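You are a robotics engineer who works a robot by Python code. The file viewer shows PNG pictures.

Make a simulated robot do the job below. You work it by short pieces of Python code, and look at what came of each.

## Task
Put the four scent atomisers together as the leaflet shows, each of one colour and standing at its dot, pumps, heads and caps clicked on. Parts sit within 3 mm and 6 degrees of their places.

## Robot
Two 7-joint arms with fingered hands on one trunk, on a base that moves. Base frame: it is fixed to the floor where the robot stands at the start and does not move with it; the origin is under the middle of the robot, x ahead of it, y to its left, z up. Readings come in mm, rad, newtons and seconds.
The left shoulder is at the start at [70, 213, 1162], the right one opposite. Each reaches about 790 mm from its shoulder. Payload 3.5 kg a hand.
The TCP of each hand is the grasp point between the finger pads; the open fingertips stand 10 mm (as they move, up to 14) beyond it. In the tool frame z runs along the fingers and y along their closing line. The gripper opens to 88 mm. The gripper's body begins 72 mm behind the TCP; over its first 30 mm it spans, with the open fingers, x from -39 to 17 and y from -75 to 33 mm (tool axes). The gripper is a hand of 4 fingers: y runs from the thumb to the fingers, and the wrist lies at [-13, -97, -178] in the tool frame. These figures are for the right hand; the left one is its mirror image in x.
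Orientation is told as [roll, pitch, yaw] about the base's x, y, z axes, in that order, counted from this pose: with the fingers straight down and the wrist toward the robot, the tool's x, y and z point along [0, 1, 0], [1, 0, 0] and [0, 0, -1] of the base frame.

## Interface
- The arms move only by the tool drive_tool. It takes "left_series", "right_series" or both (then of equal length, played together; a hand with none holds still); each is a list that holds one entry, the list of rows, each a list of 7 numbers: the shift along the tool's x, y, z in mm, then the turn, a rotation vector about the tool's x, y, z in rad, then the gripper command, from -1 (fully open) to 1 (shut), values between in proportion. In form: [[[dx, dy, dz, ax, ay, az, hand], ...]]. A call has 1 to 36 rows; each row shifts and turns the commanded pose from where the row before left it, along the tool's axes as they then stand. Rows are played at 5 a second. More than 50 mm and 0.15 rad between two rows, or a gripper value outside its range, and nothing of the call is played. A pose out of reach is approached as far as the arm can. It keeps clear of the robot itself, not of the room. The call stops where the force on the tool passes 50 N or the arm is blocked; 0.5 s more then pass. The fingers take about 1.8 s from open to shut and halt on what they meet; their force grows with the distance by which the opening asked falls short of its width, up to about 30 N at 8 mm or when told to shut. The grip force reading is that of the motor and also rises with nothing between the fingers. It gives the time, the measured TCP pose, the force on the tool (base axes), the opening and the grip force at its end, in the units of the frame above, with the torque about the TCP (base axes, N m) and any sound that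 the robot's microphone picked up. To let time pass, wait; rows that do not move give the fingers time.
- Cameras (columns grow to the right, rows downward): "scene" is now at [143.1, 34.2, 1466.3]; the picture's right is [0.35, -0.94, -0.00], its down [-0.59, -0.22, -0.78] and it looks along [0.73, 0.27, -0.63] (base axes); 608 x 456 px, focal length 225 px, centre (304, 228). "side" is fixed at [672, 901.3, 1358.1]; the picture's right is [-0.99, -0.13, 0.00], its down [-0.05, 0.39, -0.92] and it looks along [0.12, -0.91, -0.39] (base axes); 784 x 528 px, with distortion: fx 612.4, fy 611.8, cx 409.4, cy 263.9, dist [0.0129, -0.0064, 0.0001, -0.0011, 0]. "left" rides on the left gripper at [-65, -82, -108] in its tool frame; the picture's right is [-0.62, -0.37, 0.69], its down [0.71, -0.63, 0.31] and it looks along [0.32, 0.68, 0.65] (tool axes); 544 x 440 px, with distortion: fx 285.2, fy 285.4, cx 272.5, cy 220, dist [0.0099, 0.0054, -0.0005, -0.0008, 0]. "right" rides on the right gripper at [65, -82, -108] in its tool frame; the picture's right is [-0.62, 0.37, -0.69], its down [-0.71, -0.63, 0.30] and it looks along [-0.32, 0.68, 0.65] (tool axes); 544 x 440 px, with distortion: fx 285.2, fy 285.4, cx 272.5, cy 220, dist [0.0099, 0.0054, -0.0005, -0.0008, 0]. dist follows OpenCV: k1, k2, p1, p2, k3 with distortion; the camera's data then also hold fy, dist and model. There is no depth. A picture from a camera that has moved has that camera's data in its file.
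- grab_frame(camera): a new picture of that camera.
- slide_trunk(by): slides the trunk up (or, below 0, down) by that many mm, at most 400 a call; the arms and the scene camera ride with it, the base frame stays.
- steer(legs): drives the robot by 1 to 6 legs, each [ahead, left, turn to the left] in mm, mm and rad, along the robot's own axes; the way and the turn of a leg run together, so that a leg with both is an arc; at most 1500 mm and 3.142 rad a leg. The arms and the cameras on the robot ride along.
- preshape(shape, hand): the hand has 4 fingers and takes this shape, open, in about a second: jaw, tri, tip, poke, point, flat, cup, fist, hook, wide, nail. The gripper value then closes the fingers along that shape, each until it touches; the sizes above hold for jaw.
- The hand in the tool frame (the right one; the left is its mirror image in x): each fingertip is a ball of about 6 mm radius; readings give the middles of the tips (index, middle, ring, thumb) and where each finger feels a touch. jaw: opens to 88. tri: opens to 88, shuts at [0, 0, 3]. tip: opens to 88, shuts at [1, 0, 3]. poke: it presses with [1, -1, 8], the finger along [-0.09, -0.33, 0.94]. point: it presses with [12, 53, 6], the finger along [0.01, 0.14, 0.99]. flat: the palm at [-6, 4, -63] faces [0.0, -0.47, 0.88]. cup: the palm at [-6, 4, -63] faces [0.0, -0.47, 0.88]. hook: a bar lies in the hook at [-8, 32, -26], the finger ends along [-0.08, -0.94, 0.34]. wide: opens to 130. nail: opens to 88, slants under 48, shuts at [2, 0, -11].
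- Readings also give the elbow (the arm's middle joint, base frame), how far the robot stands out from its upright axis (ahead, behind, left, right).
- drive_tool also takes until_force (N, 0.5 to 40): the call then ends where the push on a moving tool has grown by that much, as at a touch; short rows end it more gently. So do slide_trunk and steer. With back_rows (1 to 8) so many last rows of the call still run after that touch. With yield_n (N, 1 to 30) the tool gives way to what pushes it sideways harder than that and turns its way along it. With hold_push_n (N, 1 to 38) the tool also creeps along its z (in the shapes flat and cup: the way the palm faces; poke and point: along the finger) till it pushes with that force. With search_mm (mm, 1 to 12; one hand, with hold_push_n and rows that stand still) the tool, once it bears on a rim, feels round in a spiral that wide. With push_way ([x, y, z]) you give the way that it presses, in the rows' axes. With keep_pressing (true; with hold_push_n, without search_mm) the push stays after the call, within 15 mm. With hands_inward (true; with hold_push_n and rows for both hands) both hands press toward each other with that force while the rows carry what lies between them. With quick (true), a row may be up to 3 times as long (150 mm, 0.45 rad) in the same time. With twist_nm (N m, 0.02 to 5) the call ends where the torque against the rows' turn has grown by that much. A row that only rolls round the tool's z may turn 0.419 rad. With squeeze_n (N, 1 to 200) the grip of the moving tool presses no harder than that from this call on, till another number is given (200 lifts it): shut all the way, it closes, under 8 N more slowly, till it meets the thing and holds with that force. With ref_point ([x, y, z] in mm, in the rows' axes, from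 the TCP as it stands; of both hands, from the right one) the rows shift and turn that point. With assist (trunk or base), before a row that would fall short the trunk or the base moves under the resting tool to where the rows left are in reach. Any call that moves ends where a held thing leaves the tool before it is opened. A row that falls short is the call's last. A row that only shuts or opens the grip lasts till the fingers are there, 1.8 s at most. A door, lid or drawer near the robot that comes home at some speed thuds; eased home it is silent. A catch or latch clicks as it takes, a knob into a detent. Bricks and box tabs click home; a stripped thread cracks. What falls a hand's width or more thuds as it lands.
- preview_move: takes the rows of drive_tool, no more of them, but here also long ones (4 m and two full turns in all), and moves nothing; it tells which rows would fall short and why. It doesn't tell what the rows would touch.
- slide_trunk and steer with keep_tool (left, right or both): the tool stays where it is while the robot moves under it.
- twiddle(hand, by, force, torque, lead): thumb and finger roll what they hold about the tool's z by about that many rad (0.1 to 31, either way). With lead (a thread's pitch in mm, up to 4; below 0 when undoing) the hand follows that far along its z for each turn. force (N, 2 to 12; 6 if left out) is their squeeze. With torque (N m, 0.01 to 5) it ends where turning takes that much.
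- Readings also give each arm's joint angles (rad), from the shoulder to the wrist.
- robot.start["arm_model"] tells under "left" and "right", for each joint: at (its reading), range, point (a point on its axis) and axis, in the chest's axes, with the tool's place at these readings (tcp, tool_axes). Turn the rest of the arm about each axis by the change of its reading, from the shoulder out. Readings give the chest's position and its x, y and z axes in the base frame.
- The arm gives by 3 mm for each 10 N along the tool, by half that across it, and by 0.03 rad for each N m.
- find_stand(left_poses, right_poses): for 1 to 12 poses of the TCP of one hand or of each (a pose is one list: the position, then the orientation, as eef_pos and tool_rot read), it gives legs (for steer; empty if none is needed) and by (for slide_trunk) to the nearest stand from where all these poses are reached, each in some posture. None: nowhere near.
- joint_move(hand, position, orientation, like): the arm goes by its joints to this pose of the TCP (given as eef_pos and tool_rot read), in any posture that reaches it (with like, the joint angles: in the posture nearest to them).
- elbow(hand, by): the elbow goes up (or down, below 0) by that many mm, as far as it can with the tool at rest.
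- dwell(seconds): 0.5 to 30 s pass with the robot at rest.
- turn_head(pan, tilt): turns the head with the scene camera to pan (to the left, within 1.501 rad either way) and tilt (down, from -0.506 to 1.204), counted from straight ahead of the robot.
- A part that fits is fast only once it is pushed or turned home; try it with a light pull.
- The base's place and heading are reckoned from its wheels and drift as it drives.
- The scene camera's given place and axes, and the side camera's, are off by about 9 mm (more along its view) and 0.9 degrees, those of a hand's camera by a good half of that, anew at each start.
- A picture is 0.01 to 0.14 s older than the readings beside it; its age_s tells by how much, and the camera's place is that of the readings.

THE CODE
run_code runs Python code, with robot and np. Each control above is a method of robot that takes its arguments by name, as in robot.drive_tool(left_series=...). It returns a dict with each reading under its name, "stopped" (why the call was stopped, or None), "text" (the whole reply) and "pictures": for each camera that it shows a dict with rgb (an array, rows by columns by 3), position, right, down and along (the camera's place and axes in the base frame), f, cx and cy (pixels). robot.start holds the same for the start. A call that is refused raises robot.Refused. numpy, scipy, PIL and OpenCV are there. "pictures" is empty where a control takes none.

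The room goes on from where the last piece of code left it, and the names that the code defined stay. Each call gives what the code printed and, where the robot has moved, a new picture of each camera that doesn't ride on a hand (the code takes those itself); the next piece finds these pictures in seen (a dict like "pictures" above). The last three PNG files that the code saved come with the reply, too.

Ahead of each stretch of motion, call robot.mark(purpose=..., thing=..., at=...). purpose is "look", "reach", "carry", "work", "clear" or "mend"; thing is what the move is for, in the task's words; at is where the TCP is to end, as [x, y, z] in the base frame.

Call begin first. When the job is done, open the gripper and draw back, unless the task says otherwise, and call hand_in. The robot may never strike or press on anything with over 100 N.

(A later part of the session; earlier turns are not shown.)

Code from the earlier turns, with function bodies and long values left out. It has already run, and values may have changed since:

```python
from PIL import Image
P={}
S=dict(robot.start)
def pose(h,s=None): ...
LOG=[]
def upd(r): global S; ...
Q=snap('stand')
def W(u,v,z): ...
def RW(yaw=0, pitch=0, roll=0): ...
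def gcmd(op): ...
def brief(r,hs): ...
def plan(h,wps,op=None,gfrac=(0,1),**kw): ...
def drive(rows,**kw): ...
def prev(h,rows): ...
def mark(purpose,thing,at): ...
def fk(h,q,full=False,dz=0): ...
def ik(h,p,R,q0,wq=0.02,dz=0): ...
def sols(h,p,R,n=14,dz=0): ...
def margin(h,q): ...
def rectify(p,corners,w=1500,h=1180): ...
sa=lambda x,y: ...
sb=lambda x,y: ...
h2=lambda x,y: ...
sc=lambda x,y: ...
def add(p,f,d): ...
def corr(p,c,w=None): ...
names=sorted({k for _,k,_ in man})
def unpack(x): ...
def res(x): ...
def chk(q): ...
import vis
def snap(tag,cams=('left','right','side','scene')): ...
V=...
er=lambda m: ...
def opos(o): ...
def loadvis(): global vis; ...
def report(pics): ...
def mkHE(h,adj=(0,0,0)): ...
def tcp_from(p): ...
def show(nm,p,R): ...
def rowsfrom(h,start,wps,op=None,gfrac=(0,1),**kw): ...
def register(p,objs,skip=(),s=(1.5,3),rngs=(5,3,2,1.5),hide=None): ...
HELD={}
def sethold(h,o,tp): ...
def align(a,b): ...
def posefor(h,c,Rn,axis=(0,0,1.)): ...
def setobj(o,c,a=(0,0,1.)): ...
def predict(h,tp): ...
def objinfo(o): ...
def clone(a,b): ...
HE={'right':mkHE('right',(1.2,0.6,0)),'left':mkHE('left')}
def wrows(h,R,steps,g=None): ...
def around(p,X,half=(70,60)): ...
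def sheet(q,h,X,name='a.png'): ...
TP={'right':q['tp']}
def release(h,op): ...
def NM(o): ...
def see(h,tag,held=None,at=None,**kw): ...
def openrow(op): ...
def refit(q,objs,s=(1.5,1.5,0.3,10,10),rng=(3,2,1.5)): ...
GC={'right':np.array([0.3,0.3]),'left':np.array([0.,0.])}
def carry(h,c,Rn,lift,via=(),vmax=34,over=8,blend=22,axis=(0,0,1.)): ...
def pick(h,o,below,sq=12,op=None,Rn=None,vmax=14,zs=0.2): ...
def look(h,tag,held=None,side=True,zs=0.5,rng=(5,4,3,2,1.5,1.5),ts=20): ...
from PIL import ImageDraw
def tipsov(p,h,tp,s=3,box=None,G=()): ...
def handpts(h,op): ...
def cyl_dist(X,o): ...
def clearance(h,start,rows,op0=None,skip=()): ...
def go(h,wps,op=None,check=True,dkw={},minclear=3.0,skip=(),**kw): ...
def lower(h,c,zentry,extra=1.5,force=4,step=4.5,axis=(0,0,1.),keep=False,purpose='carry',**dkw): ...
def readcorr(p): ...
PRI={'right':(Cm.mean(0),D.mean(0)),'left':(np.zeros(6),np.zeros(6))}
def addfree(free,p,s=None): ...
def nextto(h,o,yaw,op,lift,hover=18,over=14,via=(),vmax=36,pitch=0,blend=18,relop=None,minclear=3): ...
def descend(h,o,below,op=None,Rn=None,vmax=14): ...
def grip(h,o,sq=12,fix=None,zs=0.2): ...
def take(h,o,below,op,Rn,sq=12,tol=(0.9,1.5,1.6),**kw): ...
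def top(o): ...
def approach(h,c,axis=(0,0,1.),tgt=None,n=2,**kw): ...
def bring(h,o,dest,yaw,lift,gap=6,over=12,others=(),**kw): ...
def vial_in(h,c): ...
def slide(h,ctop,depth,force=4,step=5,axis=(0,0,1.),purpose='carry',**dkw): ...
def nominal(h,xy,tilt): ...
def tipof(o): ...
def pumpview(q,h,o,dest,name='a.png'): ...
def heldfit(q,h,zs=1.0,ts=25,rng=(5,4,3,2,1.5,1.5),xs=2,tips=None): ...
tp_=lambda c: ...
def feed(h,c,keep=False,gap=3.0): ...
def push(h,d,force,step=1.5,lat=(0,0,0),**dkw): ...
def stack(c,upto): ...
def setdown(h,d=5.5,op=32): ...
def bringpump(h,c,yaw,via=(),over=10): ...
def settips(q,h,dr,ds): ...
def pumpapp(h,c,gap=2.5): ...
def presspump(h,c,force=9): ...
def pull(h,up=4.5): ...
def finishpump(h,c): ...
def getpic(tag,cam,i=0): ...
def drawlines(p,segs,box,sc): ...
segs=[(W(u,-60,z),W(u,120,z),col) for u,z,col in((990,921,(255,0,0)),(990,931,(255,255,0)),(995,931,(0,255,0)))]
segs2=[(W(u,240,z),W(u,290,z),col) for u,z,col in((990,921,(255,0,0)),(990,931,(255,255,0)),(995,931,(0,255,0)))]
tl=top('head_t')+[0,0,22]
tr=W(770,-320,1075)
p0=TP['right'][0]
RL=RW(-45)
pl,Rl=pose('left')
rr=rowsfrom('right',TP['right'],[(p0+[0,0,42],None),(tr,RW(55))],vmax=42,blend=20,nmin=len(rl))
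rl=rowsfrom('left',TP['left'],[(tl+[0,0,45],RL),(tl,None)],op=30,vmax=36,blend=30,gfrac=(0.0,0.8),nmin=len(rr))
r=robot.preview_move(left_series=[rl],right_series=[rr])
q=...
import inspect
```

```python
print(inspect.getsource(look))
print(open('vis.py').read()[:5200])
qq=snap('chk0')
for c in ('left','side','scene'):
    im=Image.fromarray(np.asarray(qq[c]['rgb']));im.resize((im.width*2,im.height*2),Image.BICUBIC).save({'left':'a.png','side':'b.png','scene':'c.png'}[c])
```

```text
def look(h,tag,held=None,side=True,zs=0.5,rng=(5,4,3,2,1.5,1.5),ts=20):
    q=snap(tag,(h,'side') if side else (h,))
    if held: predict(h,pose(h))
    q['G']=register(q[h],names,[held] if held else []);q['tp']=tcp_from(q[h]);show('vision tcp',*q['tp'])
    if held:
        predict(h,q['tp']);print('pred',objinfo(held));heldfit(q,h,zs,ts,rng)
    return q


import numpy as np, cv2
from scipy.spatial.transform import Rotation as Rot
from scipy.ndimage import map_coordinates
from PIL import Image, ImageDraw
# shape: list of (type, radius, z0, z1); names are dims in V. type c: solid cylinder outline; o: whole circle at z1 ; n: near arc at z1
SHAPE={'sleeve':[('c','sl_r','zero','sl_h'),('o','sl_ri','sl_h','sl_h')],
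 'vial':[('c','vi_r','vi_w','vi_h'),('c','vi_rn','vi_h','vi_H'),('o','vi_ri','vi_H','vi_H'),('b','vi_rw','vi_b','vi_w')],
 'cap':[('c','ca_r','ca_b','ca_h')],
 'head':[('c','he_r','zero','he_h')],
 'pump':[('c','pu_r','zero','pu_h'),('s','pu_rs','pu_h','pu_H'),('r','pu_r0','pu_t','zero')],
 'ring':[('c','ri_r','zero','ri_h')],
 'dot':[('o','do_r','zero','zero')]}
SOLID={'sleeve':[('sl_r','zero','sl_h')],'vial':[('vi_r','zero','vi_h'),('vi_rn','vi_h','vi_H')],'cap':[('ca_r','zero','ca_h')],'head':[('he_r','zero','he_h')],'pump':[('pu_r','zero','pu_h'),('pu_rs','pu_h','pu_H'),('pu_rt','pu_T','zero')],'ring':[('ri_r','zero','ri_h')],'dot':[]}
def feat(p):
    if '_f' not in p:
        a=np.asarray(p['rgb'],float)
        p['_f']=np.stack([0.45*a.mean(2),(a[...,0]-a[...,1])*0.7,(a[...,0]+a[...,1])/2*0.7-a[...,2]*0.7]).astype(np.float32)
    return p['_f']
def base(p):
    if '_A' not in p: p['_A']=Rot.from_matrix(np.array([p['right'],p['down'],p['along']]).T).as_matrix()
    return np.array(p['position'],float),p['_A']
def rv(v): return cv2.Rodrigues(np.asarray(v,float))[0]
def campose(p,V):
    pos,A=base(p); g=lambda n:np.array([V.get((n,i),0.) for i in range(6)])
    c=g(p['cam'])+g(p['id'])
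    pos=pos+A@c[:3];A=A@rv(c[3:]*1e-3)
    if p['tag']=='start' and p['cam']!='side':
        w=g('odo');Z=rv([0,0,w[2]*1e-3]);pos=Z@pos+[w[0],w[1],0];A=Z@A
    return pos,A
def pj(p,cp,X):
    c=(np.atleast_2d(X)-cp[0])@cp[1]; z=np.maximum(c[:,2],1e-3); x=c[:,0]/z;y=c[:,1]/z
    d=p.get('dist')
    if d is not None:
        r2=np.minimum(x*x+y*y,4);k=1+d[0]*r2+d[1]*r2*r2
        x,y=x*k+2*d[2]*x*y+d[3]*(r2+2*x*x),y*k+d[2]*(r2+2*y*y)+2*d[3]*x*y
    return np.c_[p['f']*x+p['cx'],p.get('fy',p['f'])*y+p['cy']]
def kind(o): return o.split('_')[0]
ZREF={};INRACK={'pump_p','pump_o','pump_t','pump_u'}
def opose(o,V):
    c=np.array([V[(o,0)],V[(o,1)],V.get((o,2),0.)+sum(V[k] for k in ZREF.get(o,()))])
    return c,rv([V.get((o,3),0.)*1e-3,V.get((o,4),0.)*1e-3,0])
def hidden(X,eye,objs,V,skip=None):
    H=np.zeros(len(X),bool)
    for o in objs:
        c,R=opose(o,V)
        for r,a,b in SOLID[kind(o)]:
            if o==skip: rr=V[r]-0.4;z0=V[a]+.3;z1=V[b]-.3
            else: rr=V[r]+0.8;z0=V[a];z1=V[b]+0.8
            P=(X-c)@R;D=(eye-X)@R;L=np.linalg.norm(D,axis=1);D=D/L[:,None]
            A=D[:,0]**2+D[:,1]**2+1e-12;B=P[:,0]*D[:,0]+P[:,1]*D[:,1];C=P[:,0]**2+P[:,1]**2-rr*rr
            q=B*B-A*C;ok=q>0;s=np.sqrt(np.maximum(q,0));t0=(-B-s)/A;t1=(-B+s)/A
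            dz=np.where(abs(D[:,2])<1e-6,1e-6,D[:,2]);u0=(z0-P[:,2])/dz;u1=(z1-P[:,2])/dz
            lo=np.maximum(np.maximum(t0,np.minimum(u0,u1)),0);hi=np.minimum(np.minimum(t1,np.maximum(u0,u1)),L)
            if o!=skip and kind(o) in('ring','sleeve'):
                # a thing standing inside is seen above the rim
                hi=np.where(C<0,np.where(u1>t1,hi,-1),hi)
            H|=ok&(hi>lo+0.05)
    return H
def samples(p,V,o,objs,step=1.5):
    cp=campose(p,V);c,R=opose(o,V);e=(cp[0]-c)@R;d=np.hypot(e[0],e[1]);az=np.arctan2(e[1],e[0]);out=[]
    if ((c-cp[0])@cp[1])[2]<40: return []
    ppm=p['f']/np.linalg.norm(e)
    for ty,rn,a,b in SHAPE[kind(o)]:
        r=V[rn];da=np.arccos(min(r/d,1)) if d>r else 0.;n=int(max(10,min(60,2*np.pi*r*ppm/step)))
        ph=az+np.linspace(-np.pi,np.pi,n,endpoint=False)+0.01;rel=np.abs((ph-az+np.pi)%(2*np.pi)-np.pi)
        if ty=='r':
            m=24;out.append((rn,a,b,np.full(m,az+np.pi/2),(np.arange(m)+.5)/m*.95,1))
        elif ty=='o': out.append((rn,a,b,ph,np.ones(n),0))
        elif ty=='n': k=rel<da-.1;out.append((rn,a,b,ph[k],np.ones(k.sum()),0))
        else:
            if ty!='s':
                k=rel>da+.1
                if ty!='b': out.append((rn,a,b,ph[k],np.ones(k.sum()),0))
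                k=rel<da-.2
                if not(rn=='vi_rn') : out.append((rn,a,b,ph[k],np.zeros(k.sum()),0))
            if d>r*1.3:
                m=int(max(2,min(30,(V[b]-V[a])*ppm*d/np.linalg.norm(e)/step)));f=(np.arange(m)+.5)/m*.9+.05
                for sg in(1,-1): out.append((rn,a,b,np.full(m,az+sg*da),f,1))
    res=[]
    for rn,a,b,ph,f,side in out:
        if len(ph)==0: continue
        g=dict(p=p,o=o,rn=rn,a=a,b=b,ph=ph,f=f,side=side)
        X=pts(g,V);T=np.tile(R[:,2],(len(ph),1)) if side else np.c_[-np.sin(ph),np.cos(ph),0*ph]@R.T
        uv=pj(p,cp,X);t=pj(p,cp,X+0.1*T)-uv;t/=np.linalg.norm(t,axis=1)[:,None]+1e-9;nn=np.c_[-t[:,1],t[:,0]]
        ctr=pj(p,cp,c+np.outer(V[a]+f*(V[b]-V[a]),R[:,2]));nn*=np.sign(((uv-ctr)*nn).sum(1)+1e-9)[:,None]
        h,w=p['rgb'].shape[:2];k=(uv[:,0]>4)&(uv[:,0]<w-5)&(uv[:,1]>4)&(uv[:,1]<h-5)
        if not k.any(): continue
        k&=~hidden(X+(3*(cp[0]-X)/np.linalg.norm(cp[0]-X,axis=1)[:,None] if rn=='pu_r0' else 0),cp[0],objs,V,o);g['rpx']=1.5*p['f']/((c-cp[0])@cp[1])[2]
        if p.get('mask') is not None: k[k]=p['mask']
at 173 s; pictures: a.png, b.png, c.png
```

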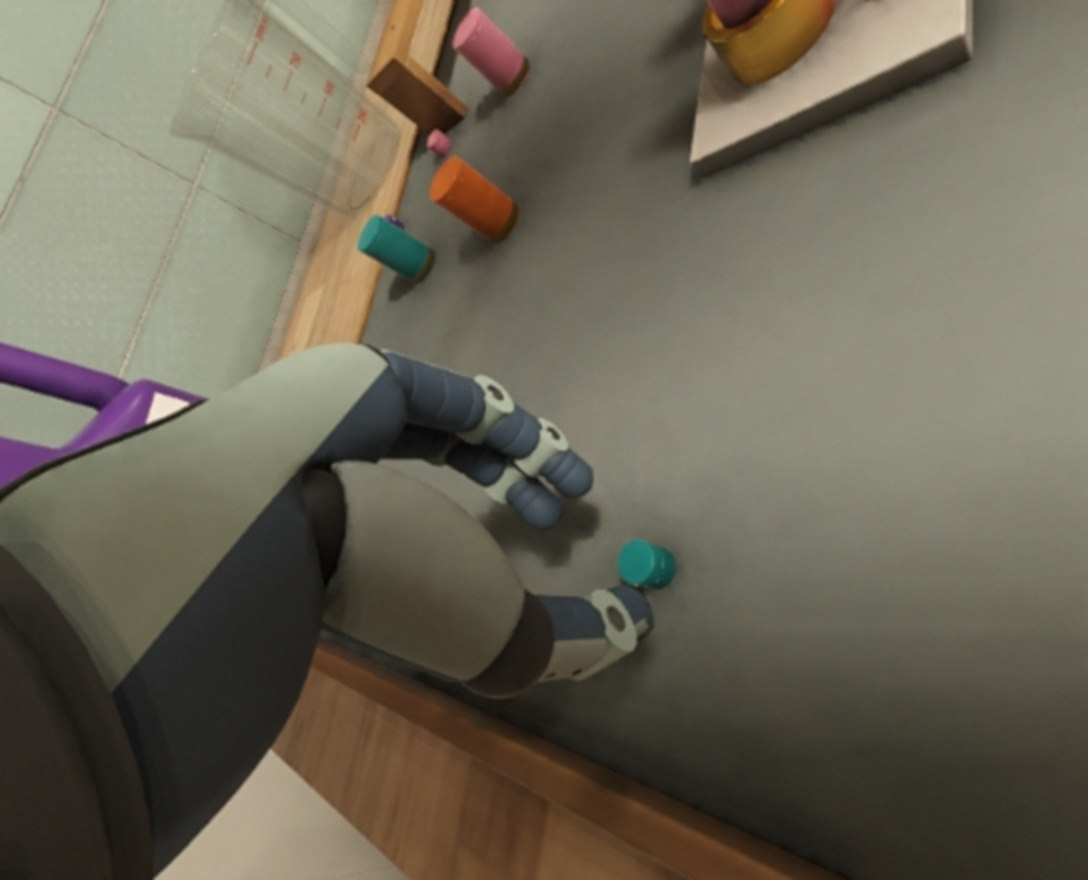

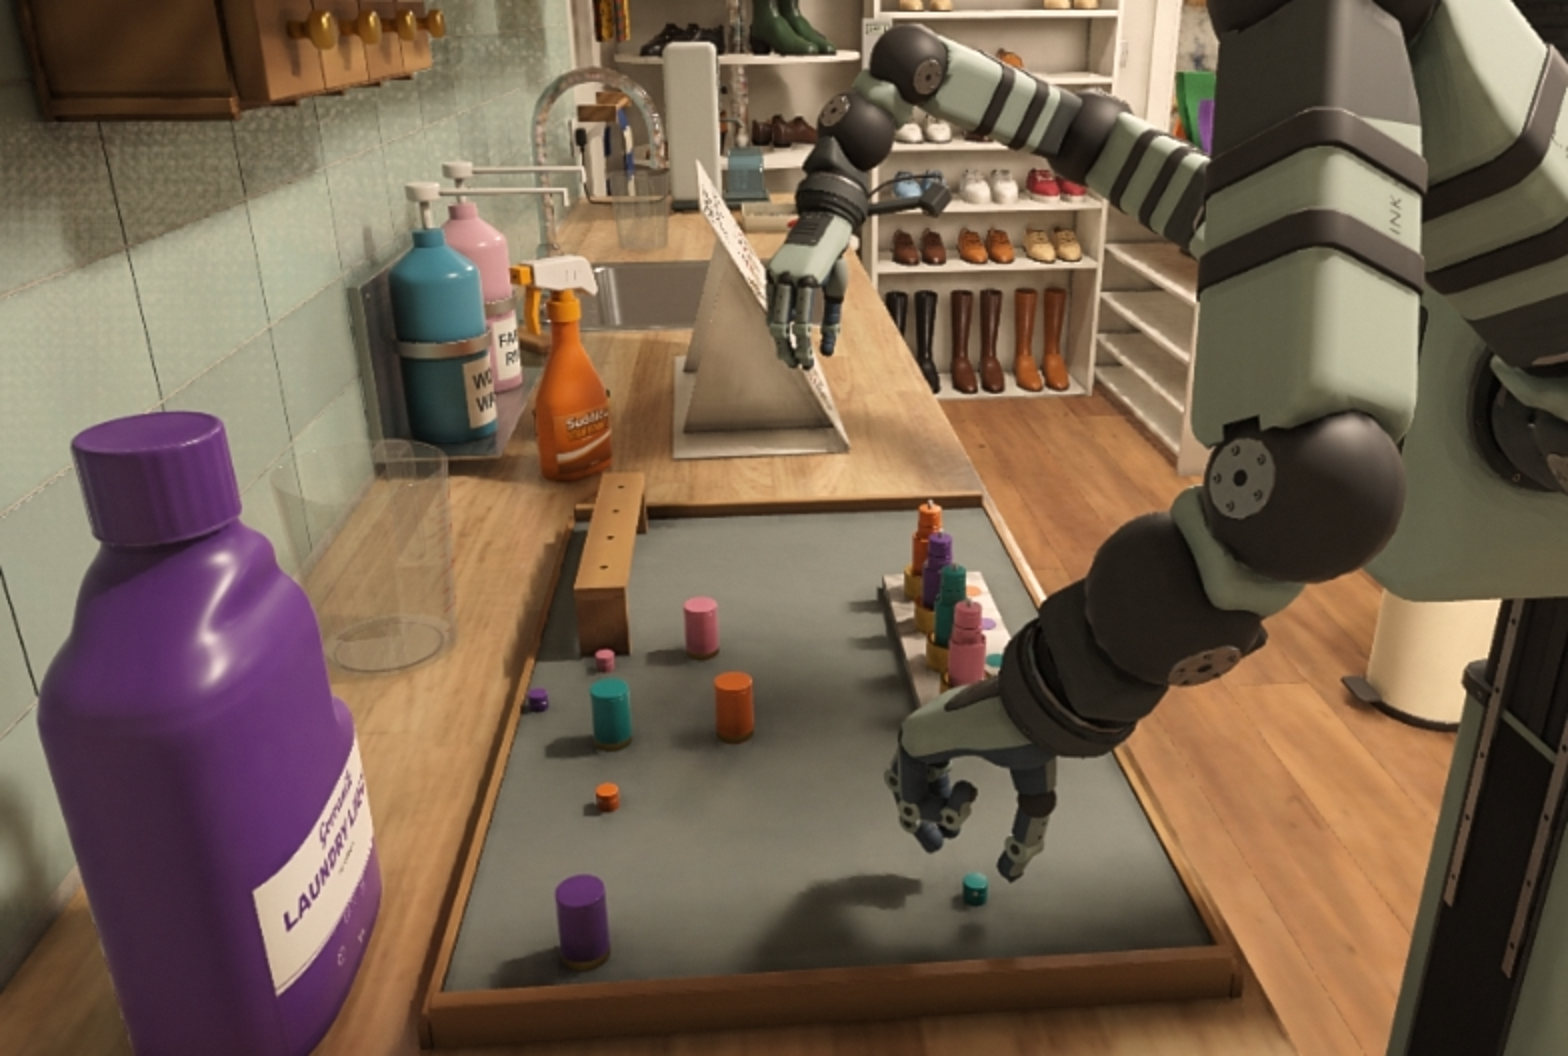

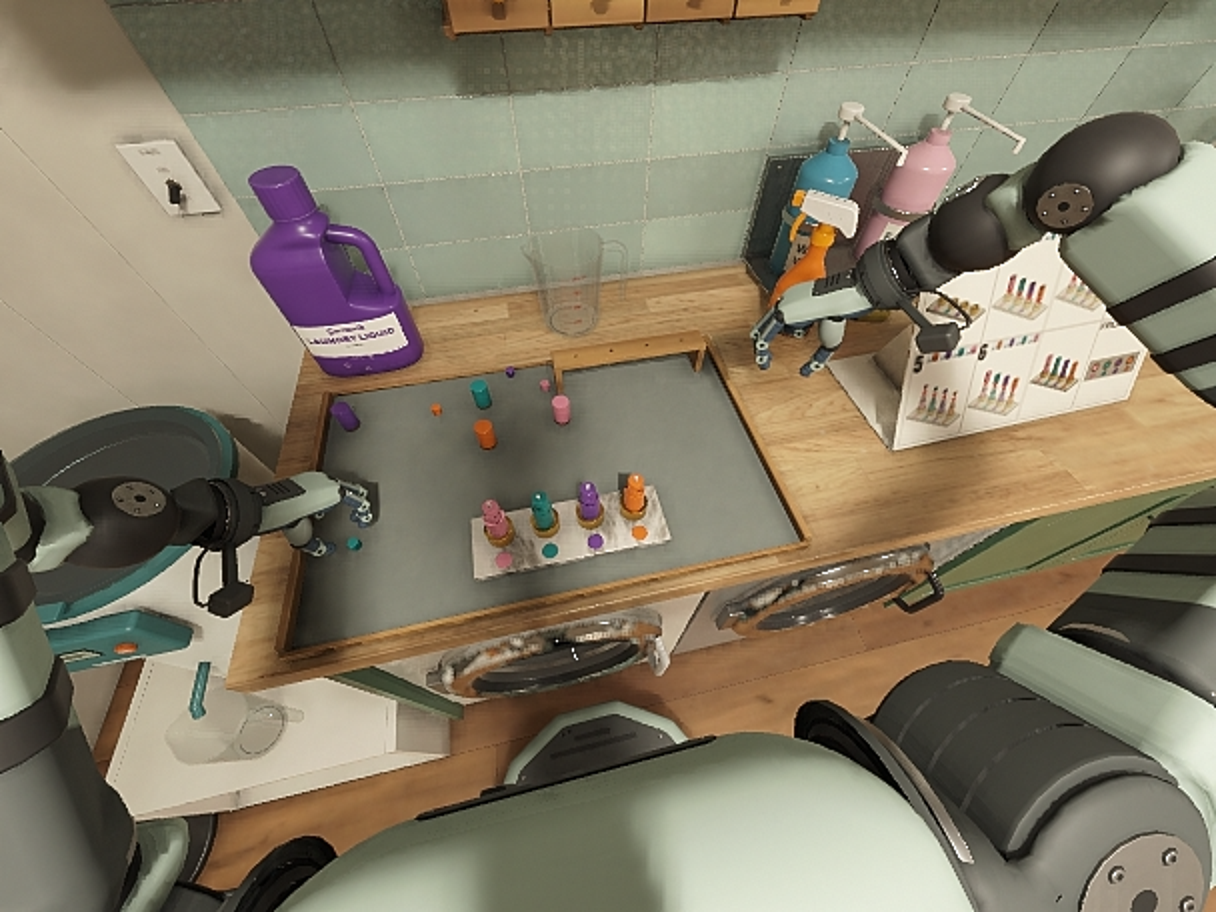

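```python
vis.INRACK.clear()
print(S['left_fingertips'],S['left_opening'])
tpv=q['tp'];tpr=pose('left')
show('vis',*tpv);show('read',*tpr)
X=tpv[0]+[0,0,-10]
a=tipsov(q['left'],'left',tpv,8,[int(x) for x in around(q['left'],X,(60,55))]);a.save('a.png')
b=tipsov(q['side'],'left',tpv,10,[int(x) for x in around(q['side'],X,(50,40))]);b.save('b.png')
c=tipsov(qq['scene'],'left',tpv,16,[int(x) for x in around(qq['scene'],X,(28,24))]);c.save('c.png')
print([ (p['id'],p['tag']) for p in LOG if p['cam']=='left'])
print([round(V[('left',i)],2) for i in range(6)],[round(V[('right',i)],2) for i in range(6)])
print(HE)
```

```text
[[-7.2, 19.9, 3.5], [8.1, 21.2, 3.0], [21.2, -6.3, -47.3], [-0.1, -22.3, 1.5]] 31.4
vis [725.41, 221.37, 956.74] [-0.09, 0.12, -45.15]
read [725.96, 219.55, 955.5] [-0.29, 0.11, -45.03]
[('pic2', 'start'), ('pic4', 'stand'), ('pic9', 'stand2'), ('pic12', 'hov_so'), ('pic173', 'hov_head_t'), ('pic175', 'chk0')]
[-3.49, -1.0, -2.38, -0.25, -4.07, 3.87] [0.28, 1.31, 2.27, -7.71, 3.12, -3.14]
{'right': (array([  62. ,  -81.1, -107. ]), array([[-0.6, -0.7, -0.3],
       [ 0.4, -0.6,  0.7],
       [-0.7,  0.3,  0.7]])), 'left': (array([ -64.3,  -81.7, -112.3]), array([[-0.6,  0.7,  0.3],
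       [-0.4, -0.6,  0.7],
       [ 0.7,  0.3,  0.7]]))}
at 173 s; pictures: a.png, b.png, c.png
```

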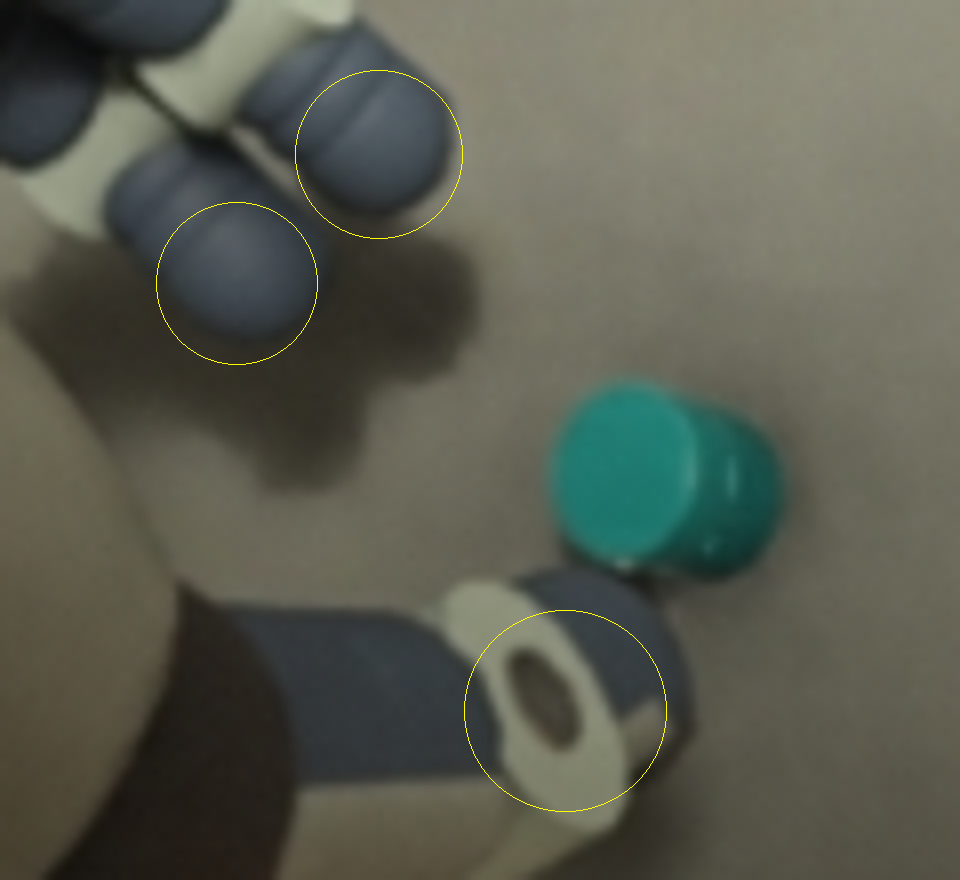

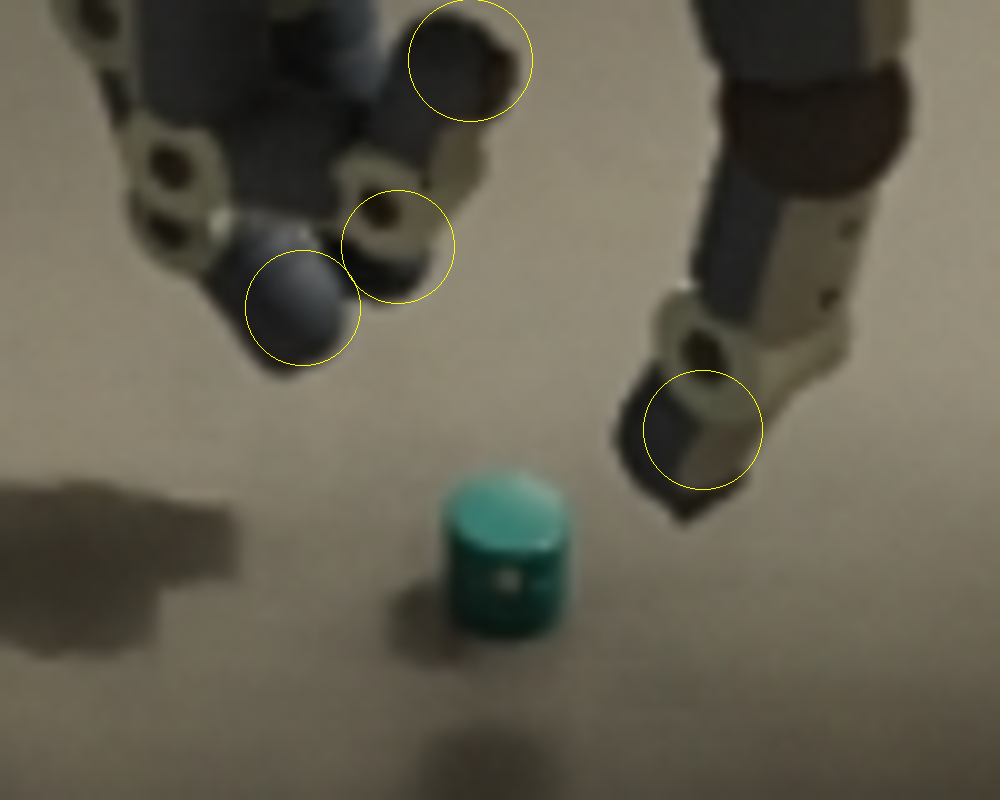

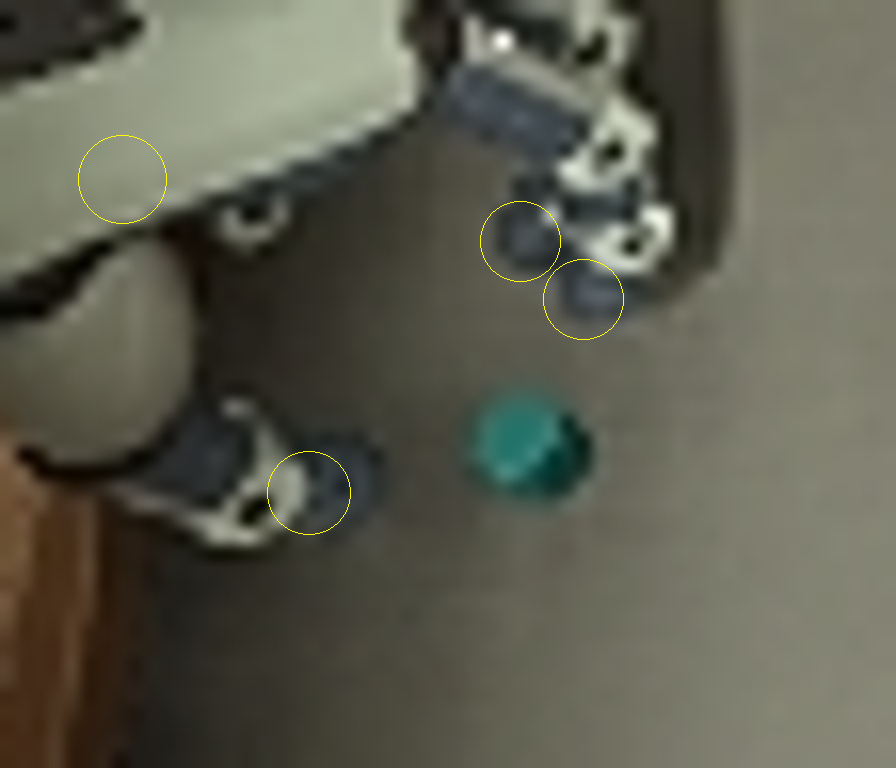

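```python
L=np.array(W(800,-560,1000))
c=[]
for p in LOG:
    if p['cam'] in('right','scene','left'):
        cp=vis.campose(p,V);d=((L-cp[0])@cp[1])
        if d[2]>30:
            uv=vis.pj(p,cp,L)[0];h_,w_=p['rgb'].shape[:2]
            if 0<uv[0]<w_ and 0<uv[1]<h_: c.append((round(p['f']/np.linalg.norm(d),2),p['id'],p['cam'],p['tag'],np.round(uv).tolist()))
c.sort(reverse=True);print(c[:15])
import os;print(sorted(os.listdir('.')))
```

```text
[(np.float64(0.43), 'pic3', 'right', 'start', [340.0, 233.0]), (np.float64(0.29), 'pic8', 'scene', 'leaf', [458.0, 180.0]), (np.float64(0.29), 'pic178', 'scene', 'chk0', [458.0, 181.0]), (np.float64(0.29), 'pic15', 'scene', 'hov_so', [458.0, 181.0]), (np.float64(0.28), 'pic7', 'scene', 'stand', [518.0, 211.0]), (np.float64(0.23), 'pic0', 'scene', 'start', [501.0, 225.0])]
['.link', '.mark', '.new', '.shown', '__pycache__', 'a.png', 'b.png', 'c.png', 'now.json', 'pics', 'printed.txt', 'vis.py']
at 173 s; pictures: none, as the robot has not moved
```

```python
p=[p for p in LOG if p['id']=='pic3'][0]
im=Image.fromarray(np.asarray(p['rgb']));im.resize((im.width*2,im.height*2),Image.BICUBIC).save('a.png')
ims=[np.asarray(p['rgb'],float) for p in LOG if p['id'] in('pic8','pic15')]
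im=Image.fromarray(np.mean(ims,0).astype(np.uint8)).crop((435,105,590,235));im.resize((im.width*8,im.height*8),Image.LANCZOS).save('b.png')
im=Image.fromarray(np.asarray(qq['scene']['rgb'])).crop((445,165,585,230));im.resize((im.width*10,im.height*10),Image.LANCZOS).save('c.png')
```

```text
at 173 s; pictures: a.png, b.png, c.png
```

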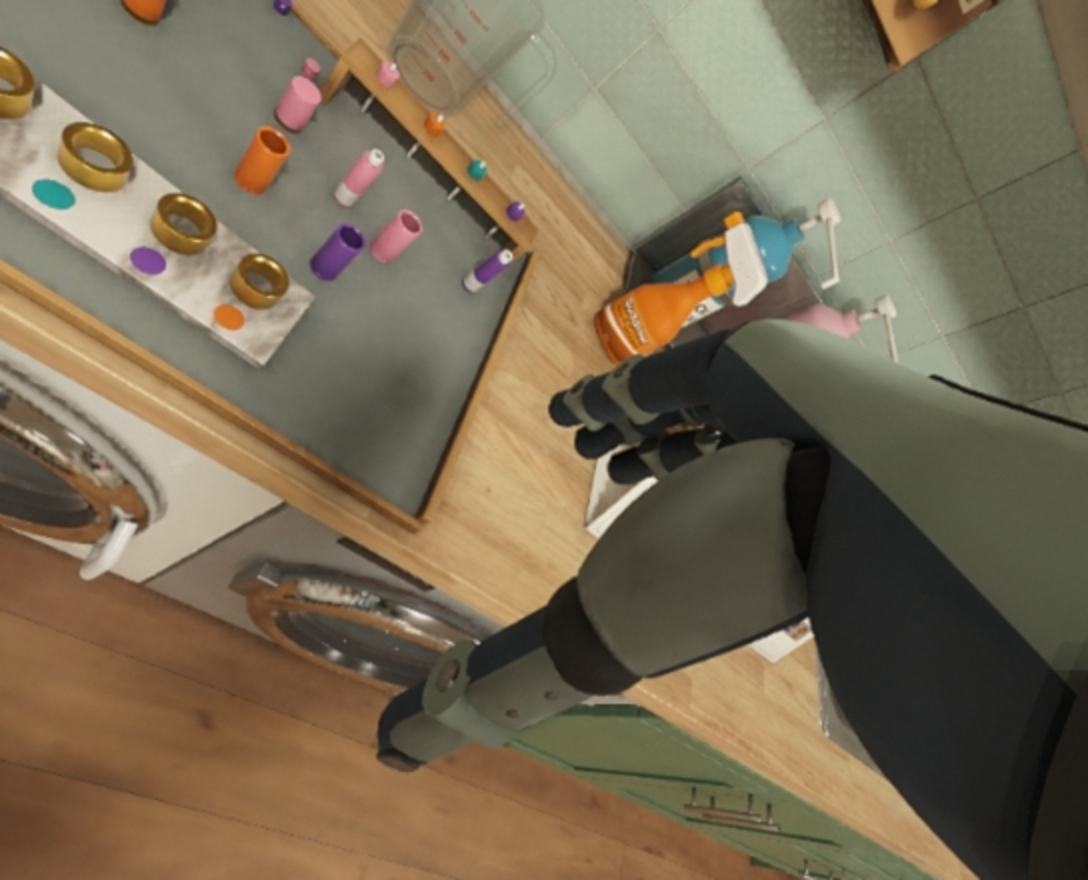

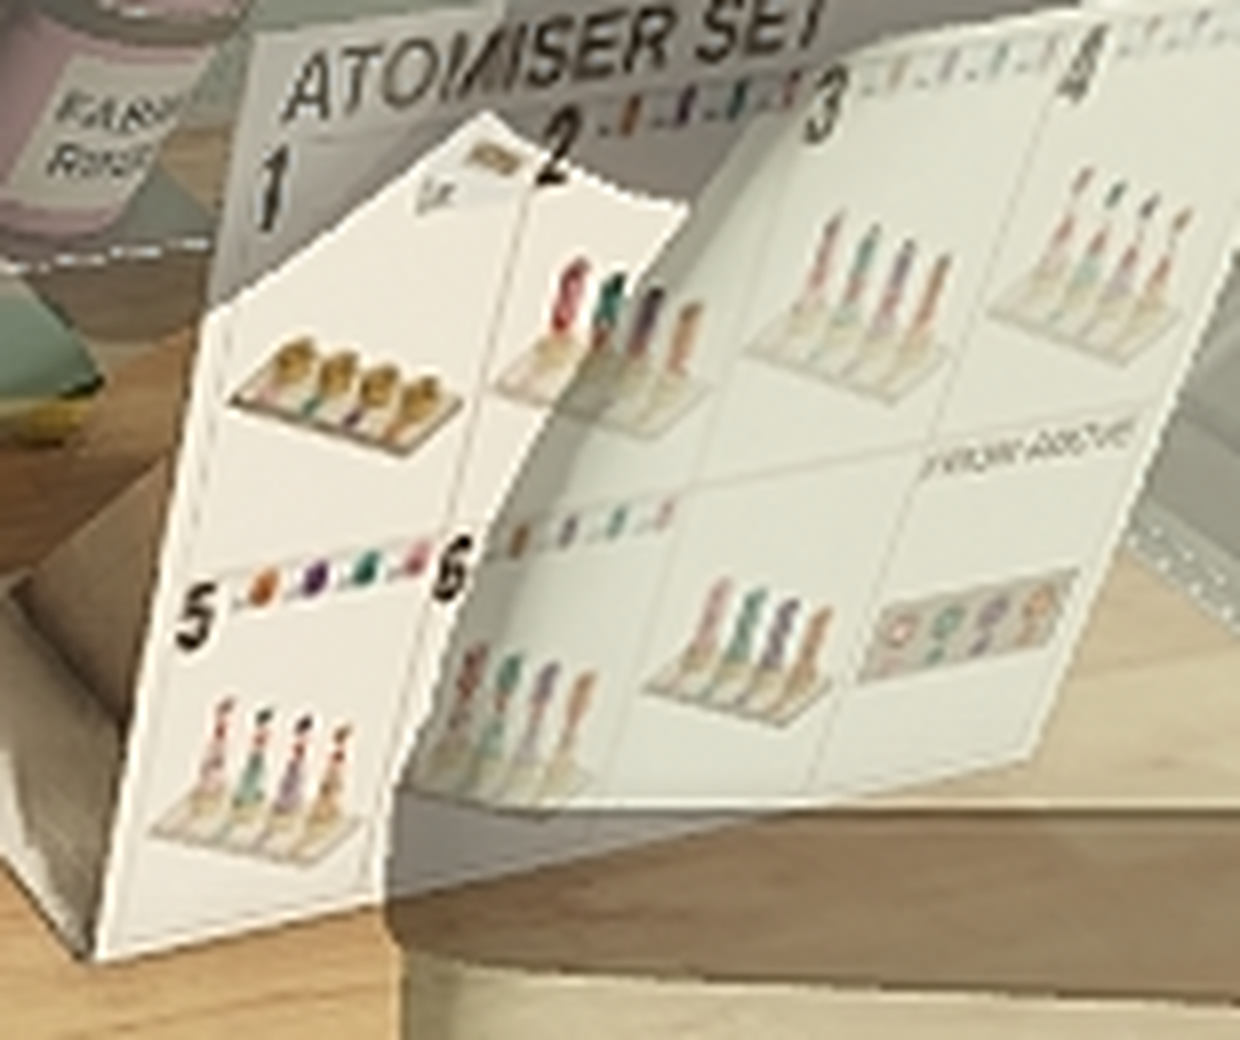

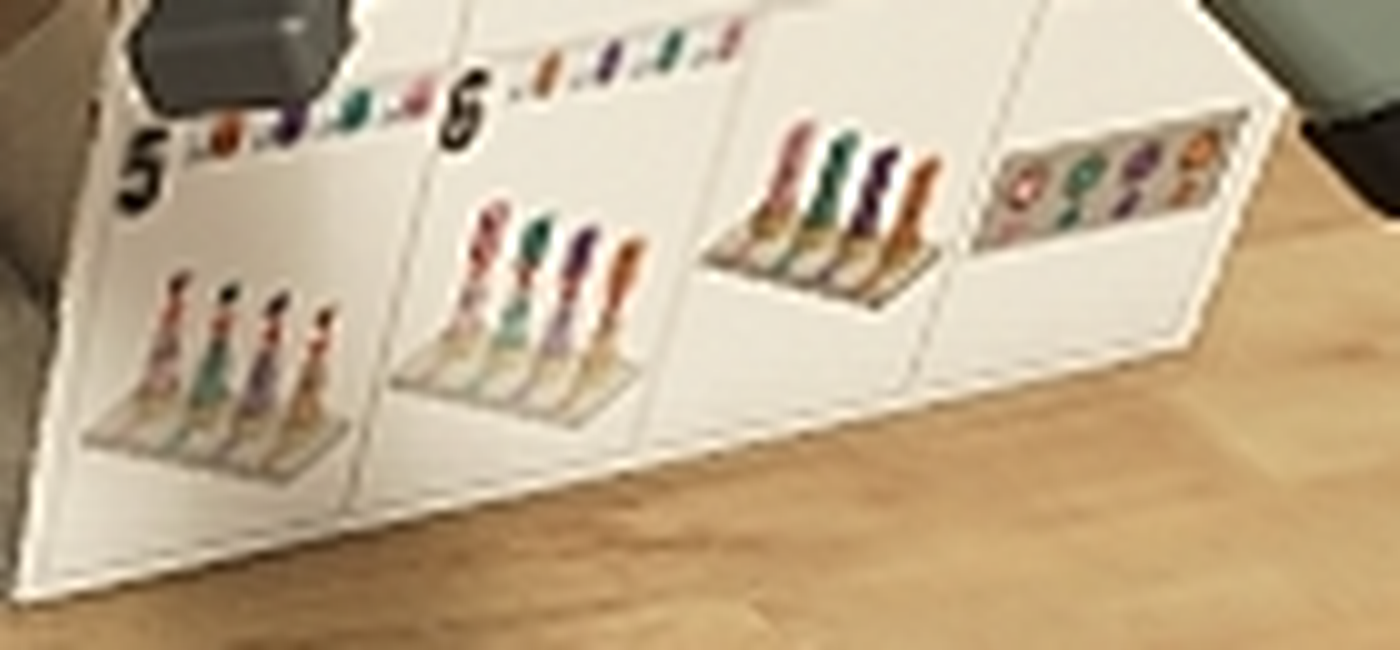

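```python
h='left'
dl=np.array(W(1.2,-1.1,0))-np.array(W(0,0,0))+[0,0,-1.8]
HE['left']=(HE['left'][0]-q['tp'][1].T@dl,HE['left'][1])
PRI['left']=(np.zeros(6),np.zeros(6))
q=see(h,'hov_head_t2');refit(q,['head_t'],s=(1,1,0.05,0.5,0.5))
show('tp',*TP[h])
q,e=descend(h,'head_t',0.3,26,RW(-45))
X=TP[h][0]+[0,0,-4]
tipsov(q['left'],'left',TP[h],8,[int(x) for x in around(q['left'],X,(60,55))],q['G']).save('a.png')
tipsov(q['side'],'left',TP[h],10,[int(x) for x in around(q['side'],X,(50,40))]).save('b.png')
print(S['left_fingertips'])
```

```text
left reg med 0.14 n=297 corr [-0.3, 2.0, -0.1, 0.1, -2.6, 0.3] sd [0.2, 0.28, 0.28]
vision tcp [726.56, 220.29, 954.98] [-0.09, 0.13, -45.15]
refit head_t W=[725.07, 220.48, 920.94] tilt(u,v)deg=[0.0, -0.0] [47, 31]
tp [726.54, 220.26, 954.94] [-0.09, 0.12, -45.14]
t=174.1 left W=[724.06, 218.85, 932.3] rpy=[0.06, -0.17, -44.98] F=[-0.8, -0.3, -0.1] M=[-0.01, 0.0, 0.02] open=24.7 gf=0.1 stop=None
   >> left joints allow a turn about the tool's z of: [2.443, -0.524]
left reg med 0.19 n=259 corr [-1.7, 2.1, -1.0, -0.7, 2.3, -0.5] sd [0.21, 0.29, 0.35]
vision tcp [724.97, 221.48, 931.45] [-0.04, 0.03, -45.13]
left to go (tool) [-0.43, 1.18, -0.54]
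[[-7.1, 17.7, 3.5], [7.4, 19.0, 3.3], [21.2, -6.3, -47.3], [0.5, -18.6, 2.6]]
at 174 s; pictures: scene, side, a.png, b.png
```

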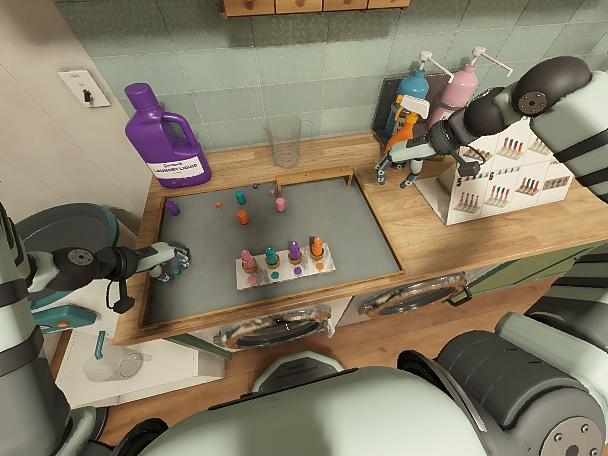

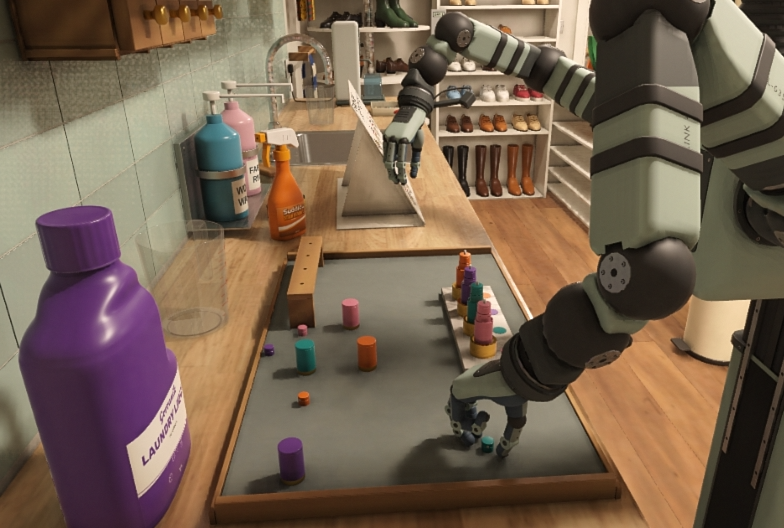

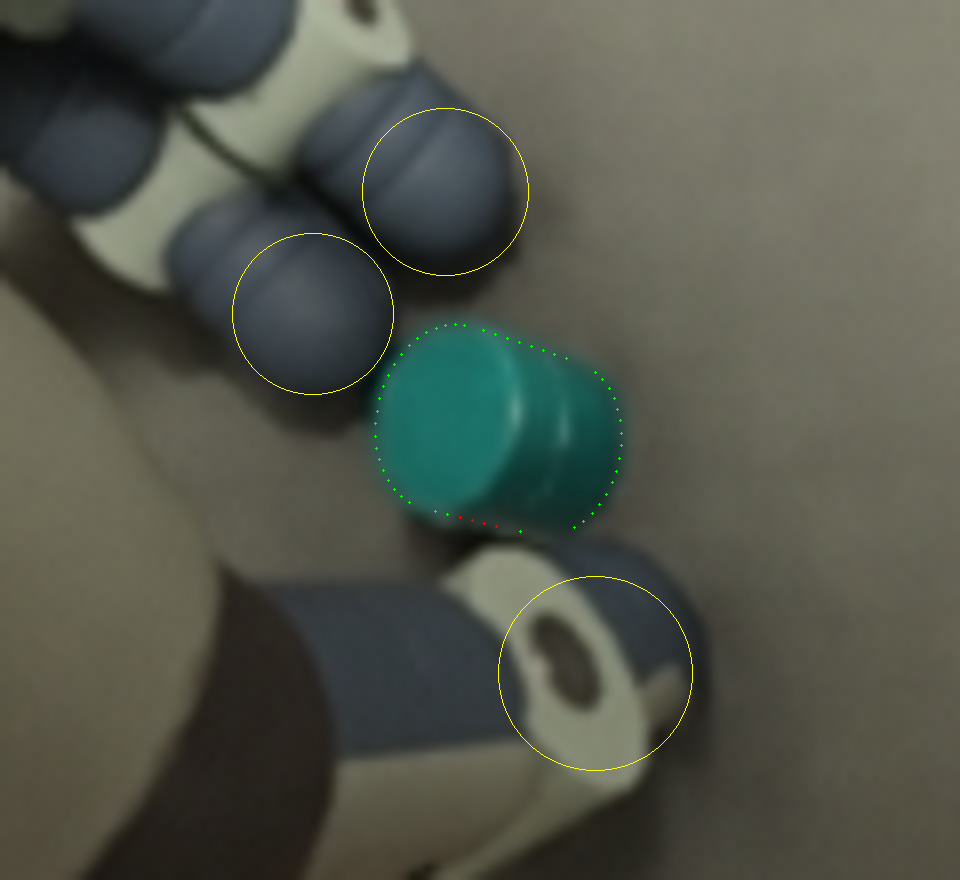

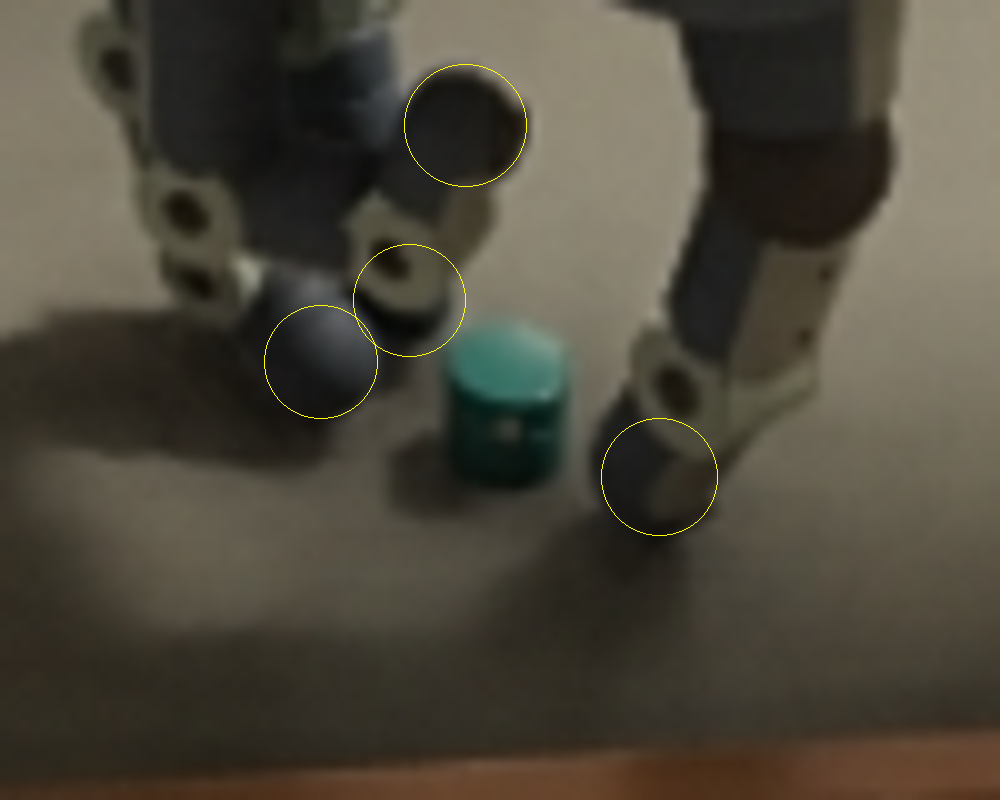

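```python
q=grip(h,'head_t',14)
X=TP[h][0]+[0,0,-4]
tipsov(q['left'],'left',TP[h],8,[int(x) for x in around(q['left'],X,(60,55))],q['G']).save('a.png')
tipsov(q['side'],'left',TP[h],10,[int(x) for x in around(q['side'],X,(50,40))],q['G']).save('b.png')
```

```text
t=176.0 left W=[723.74, 218.82, 932.6] rpy=[0.06, -0.23, -44.98] F=[0.1, 0.3, 0.5] M=[-0.01, -0.03, -0.02] open=3.5 gf=14.4 stop=None
   >> left joints allow a turn about the tool's z of: [2.443, -0.524]
    left_touch [[-6.0, 6.6, 3.9], [4.2, 7.5, 3.9], None, [-0.5, -3.9, 2.0]]
left reg med 0.16 n=211 corr [-0.6, 1.3, -0.7, 0.1, -2.4, -0.3] sd [0.46, 0.47, 0.51]
vision tcp [724.63, 220.6, 931.61] [0.13, -0.22, -45.07]
moved [1.32, -1.96, 0.16] head_t W=[726.4, 218.52, 921.1] tilt(u,v)deg=[0.02, -0.31] [[-8.4, 8.5, 4.2], [6.7, 10.0, 4.0], [21.6, -5.7, -52.7], [-1.0, -7.3, 2.0]]
held head_t origin in tool [-0.24, 2.68, 10.52] tilt deg [-0.07, 0.45]
at 176 s; pictures: scene, side, a.png, b.png
```

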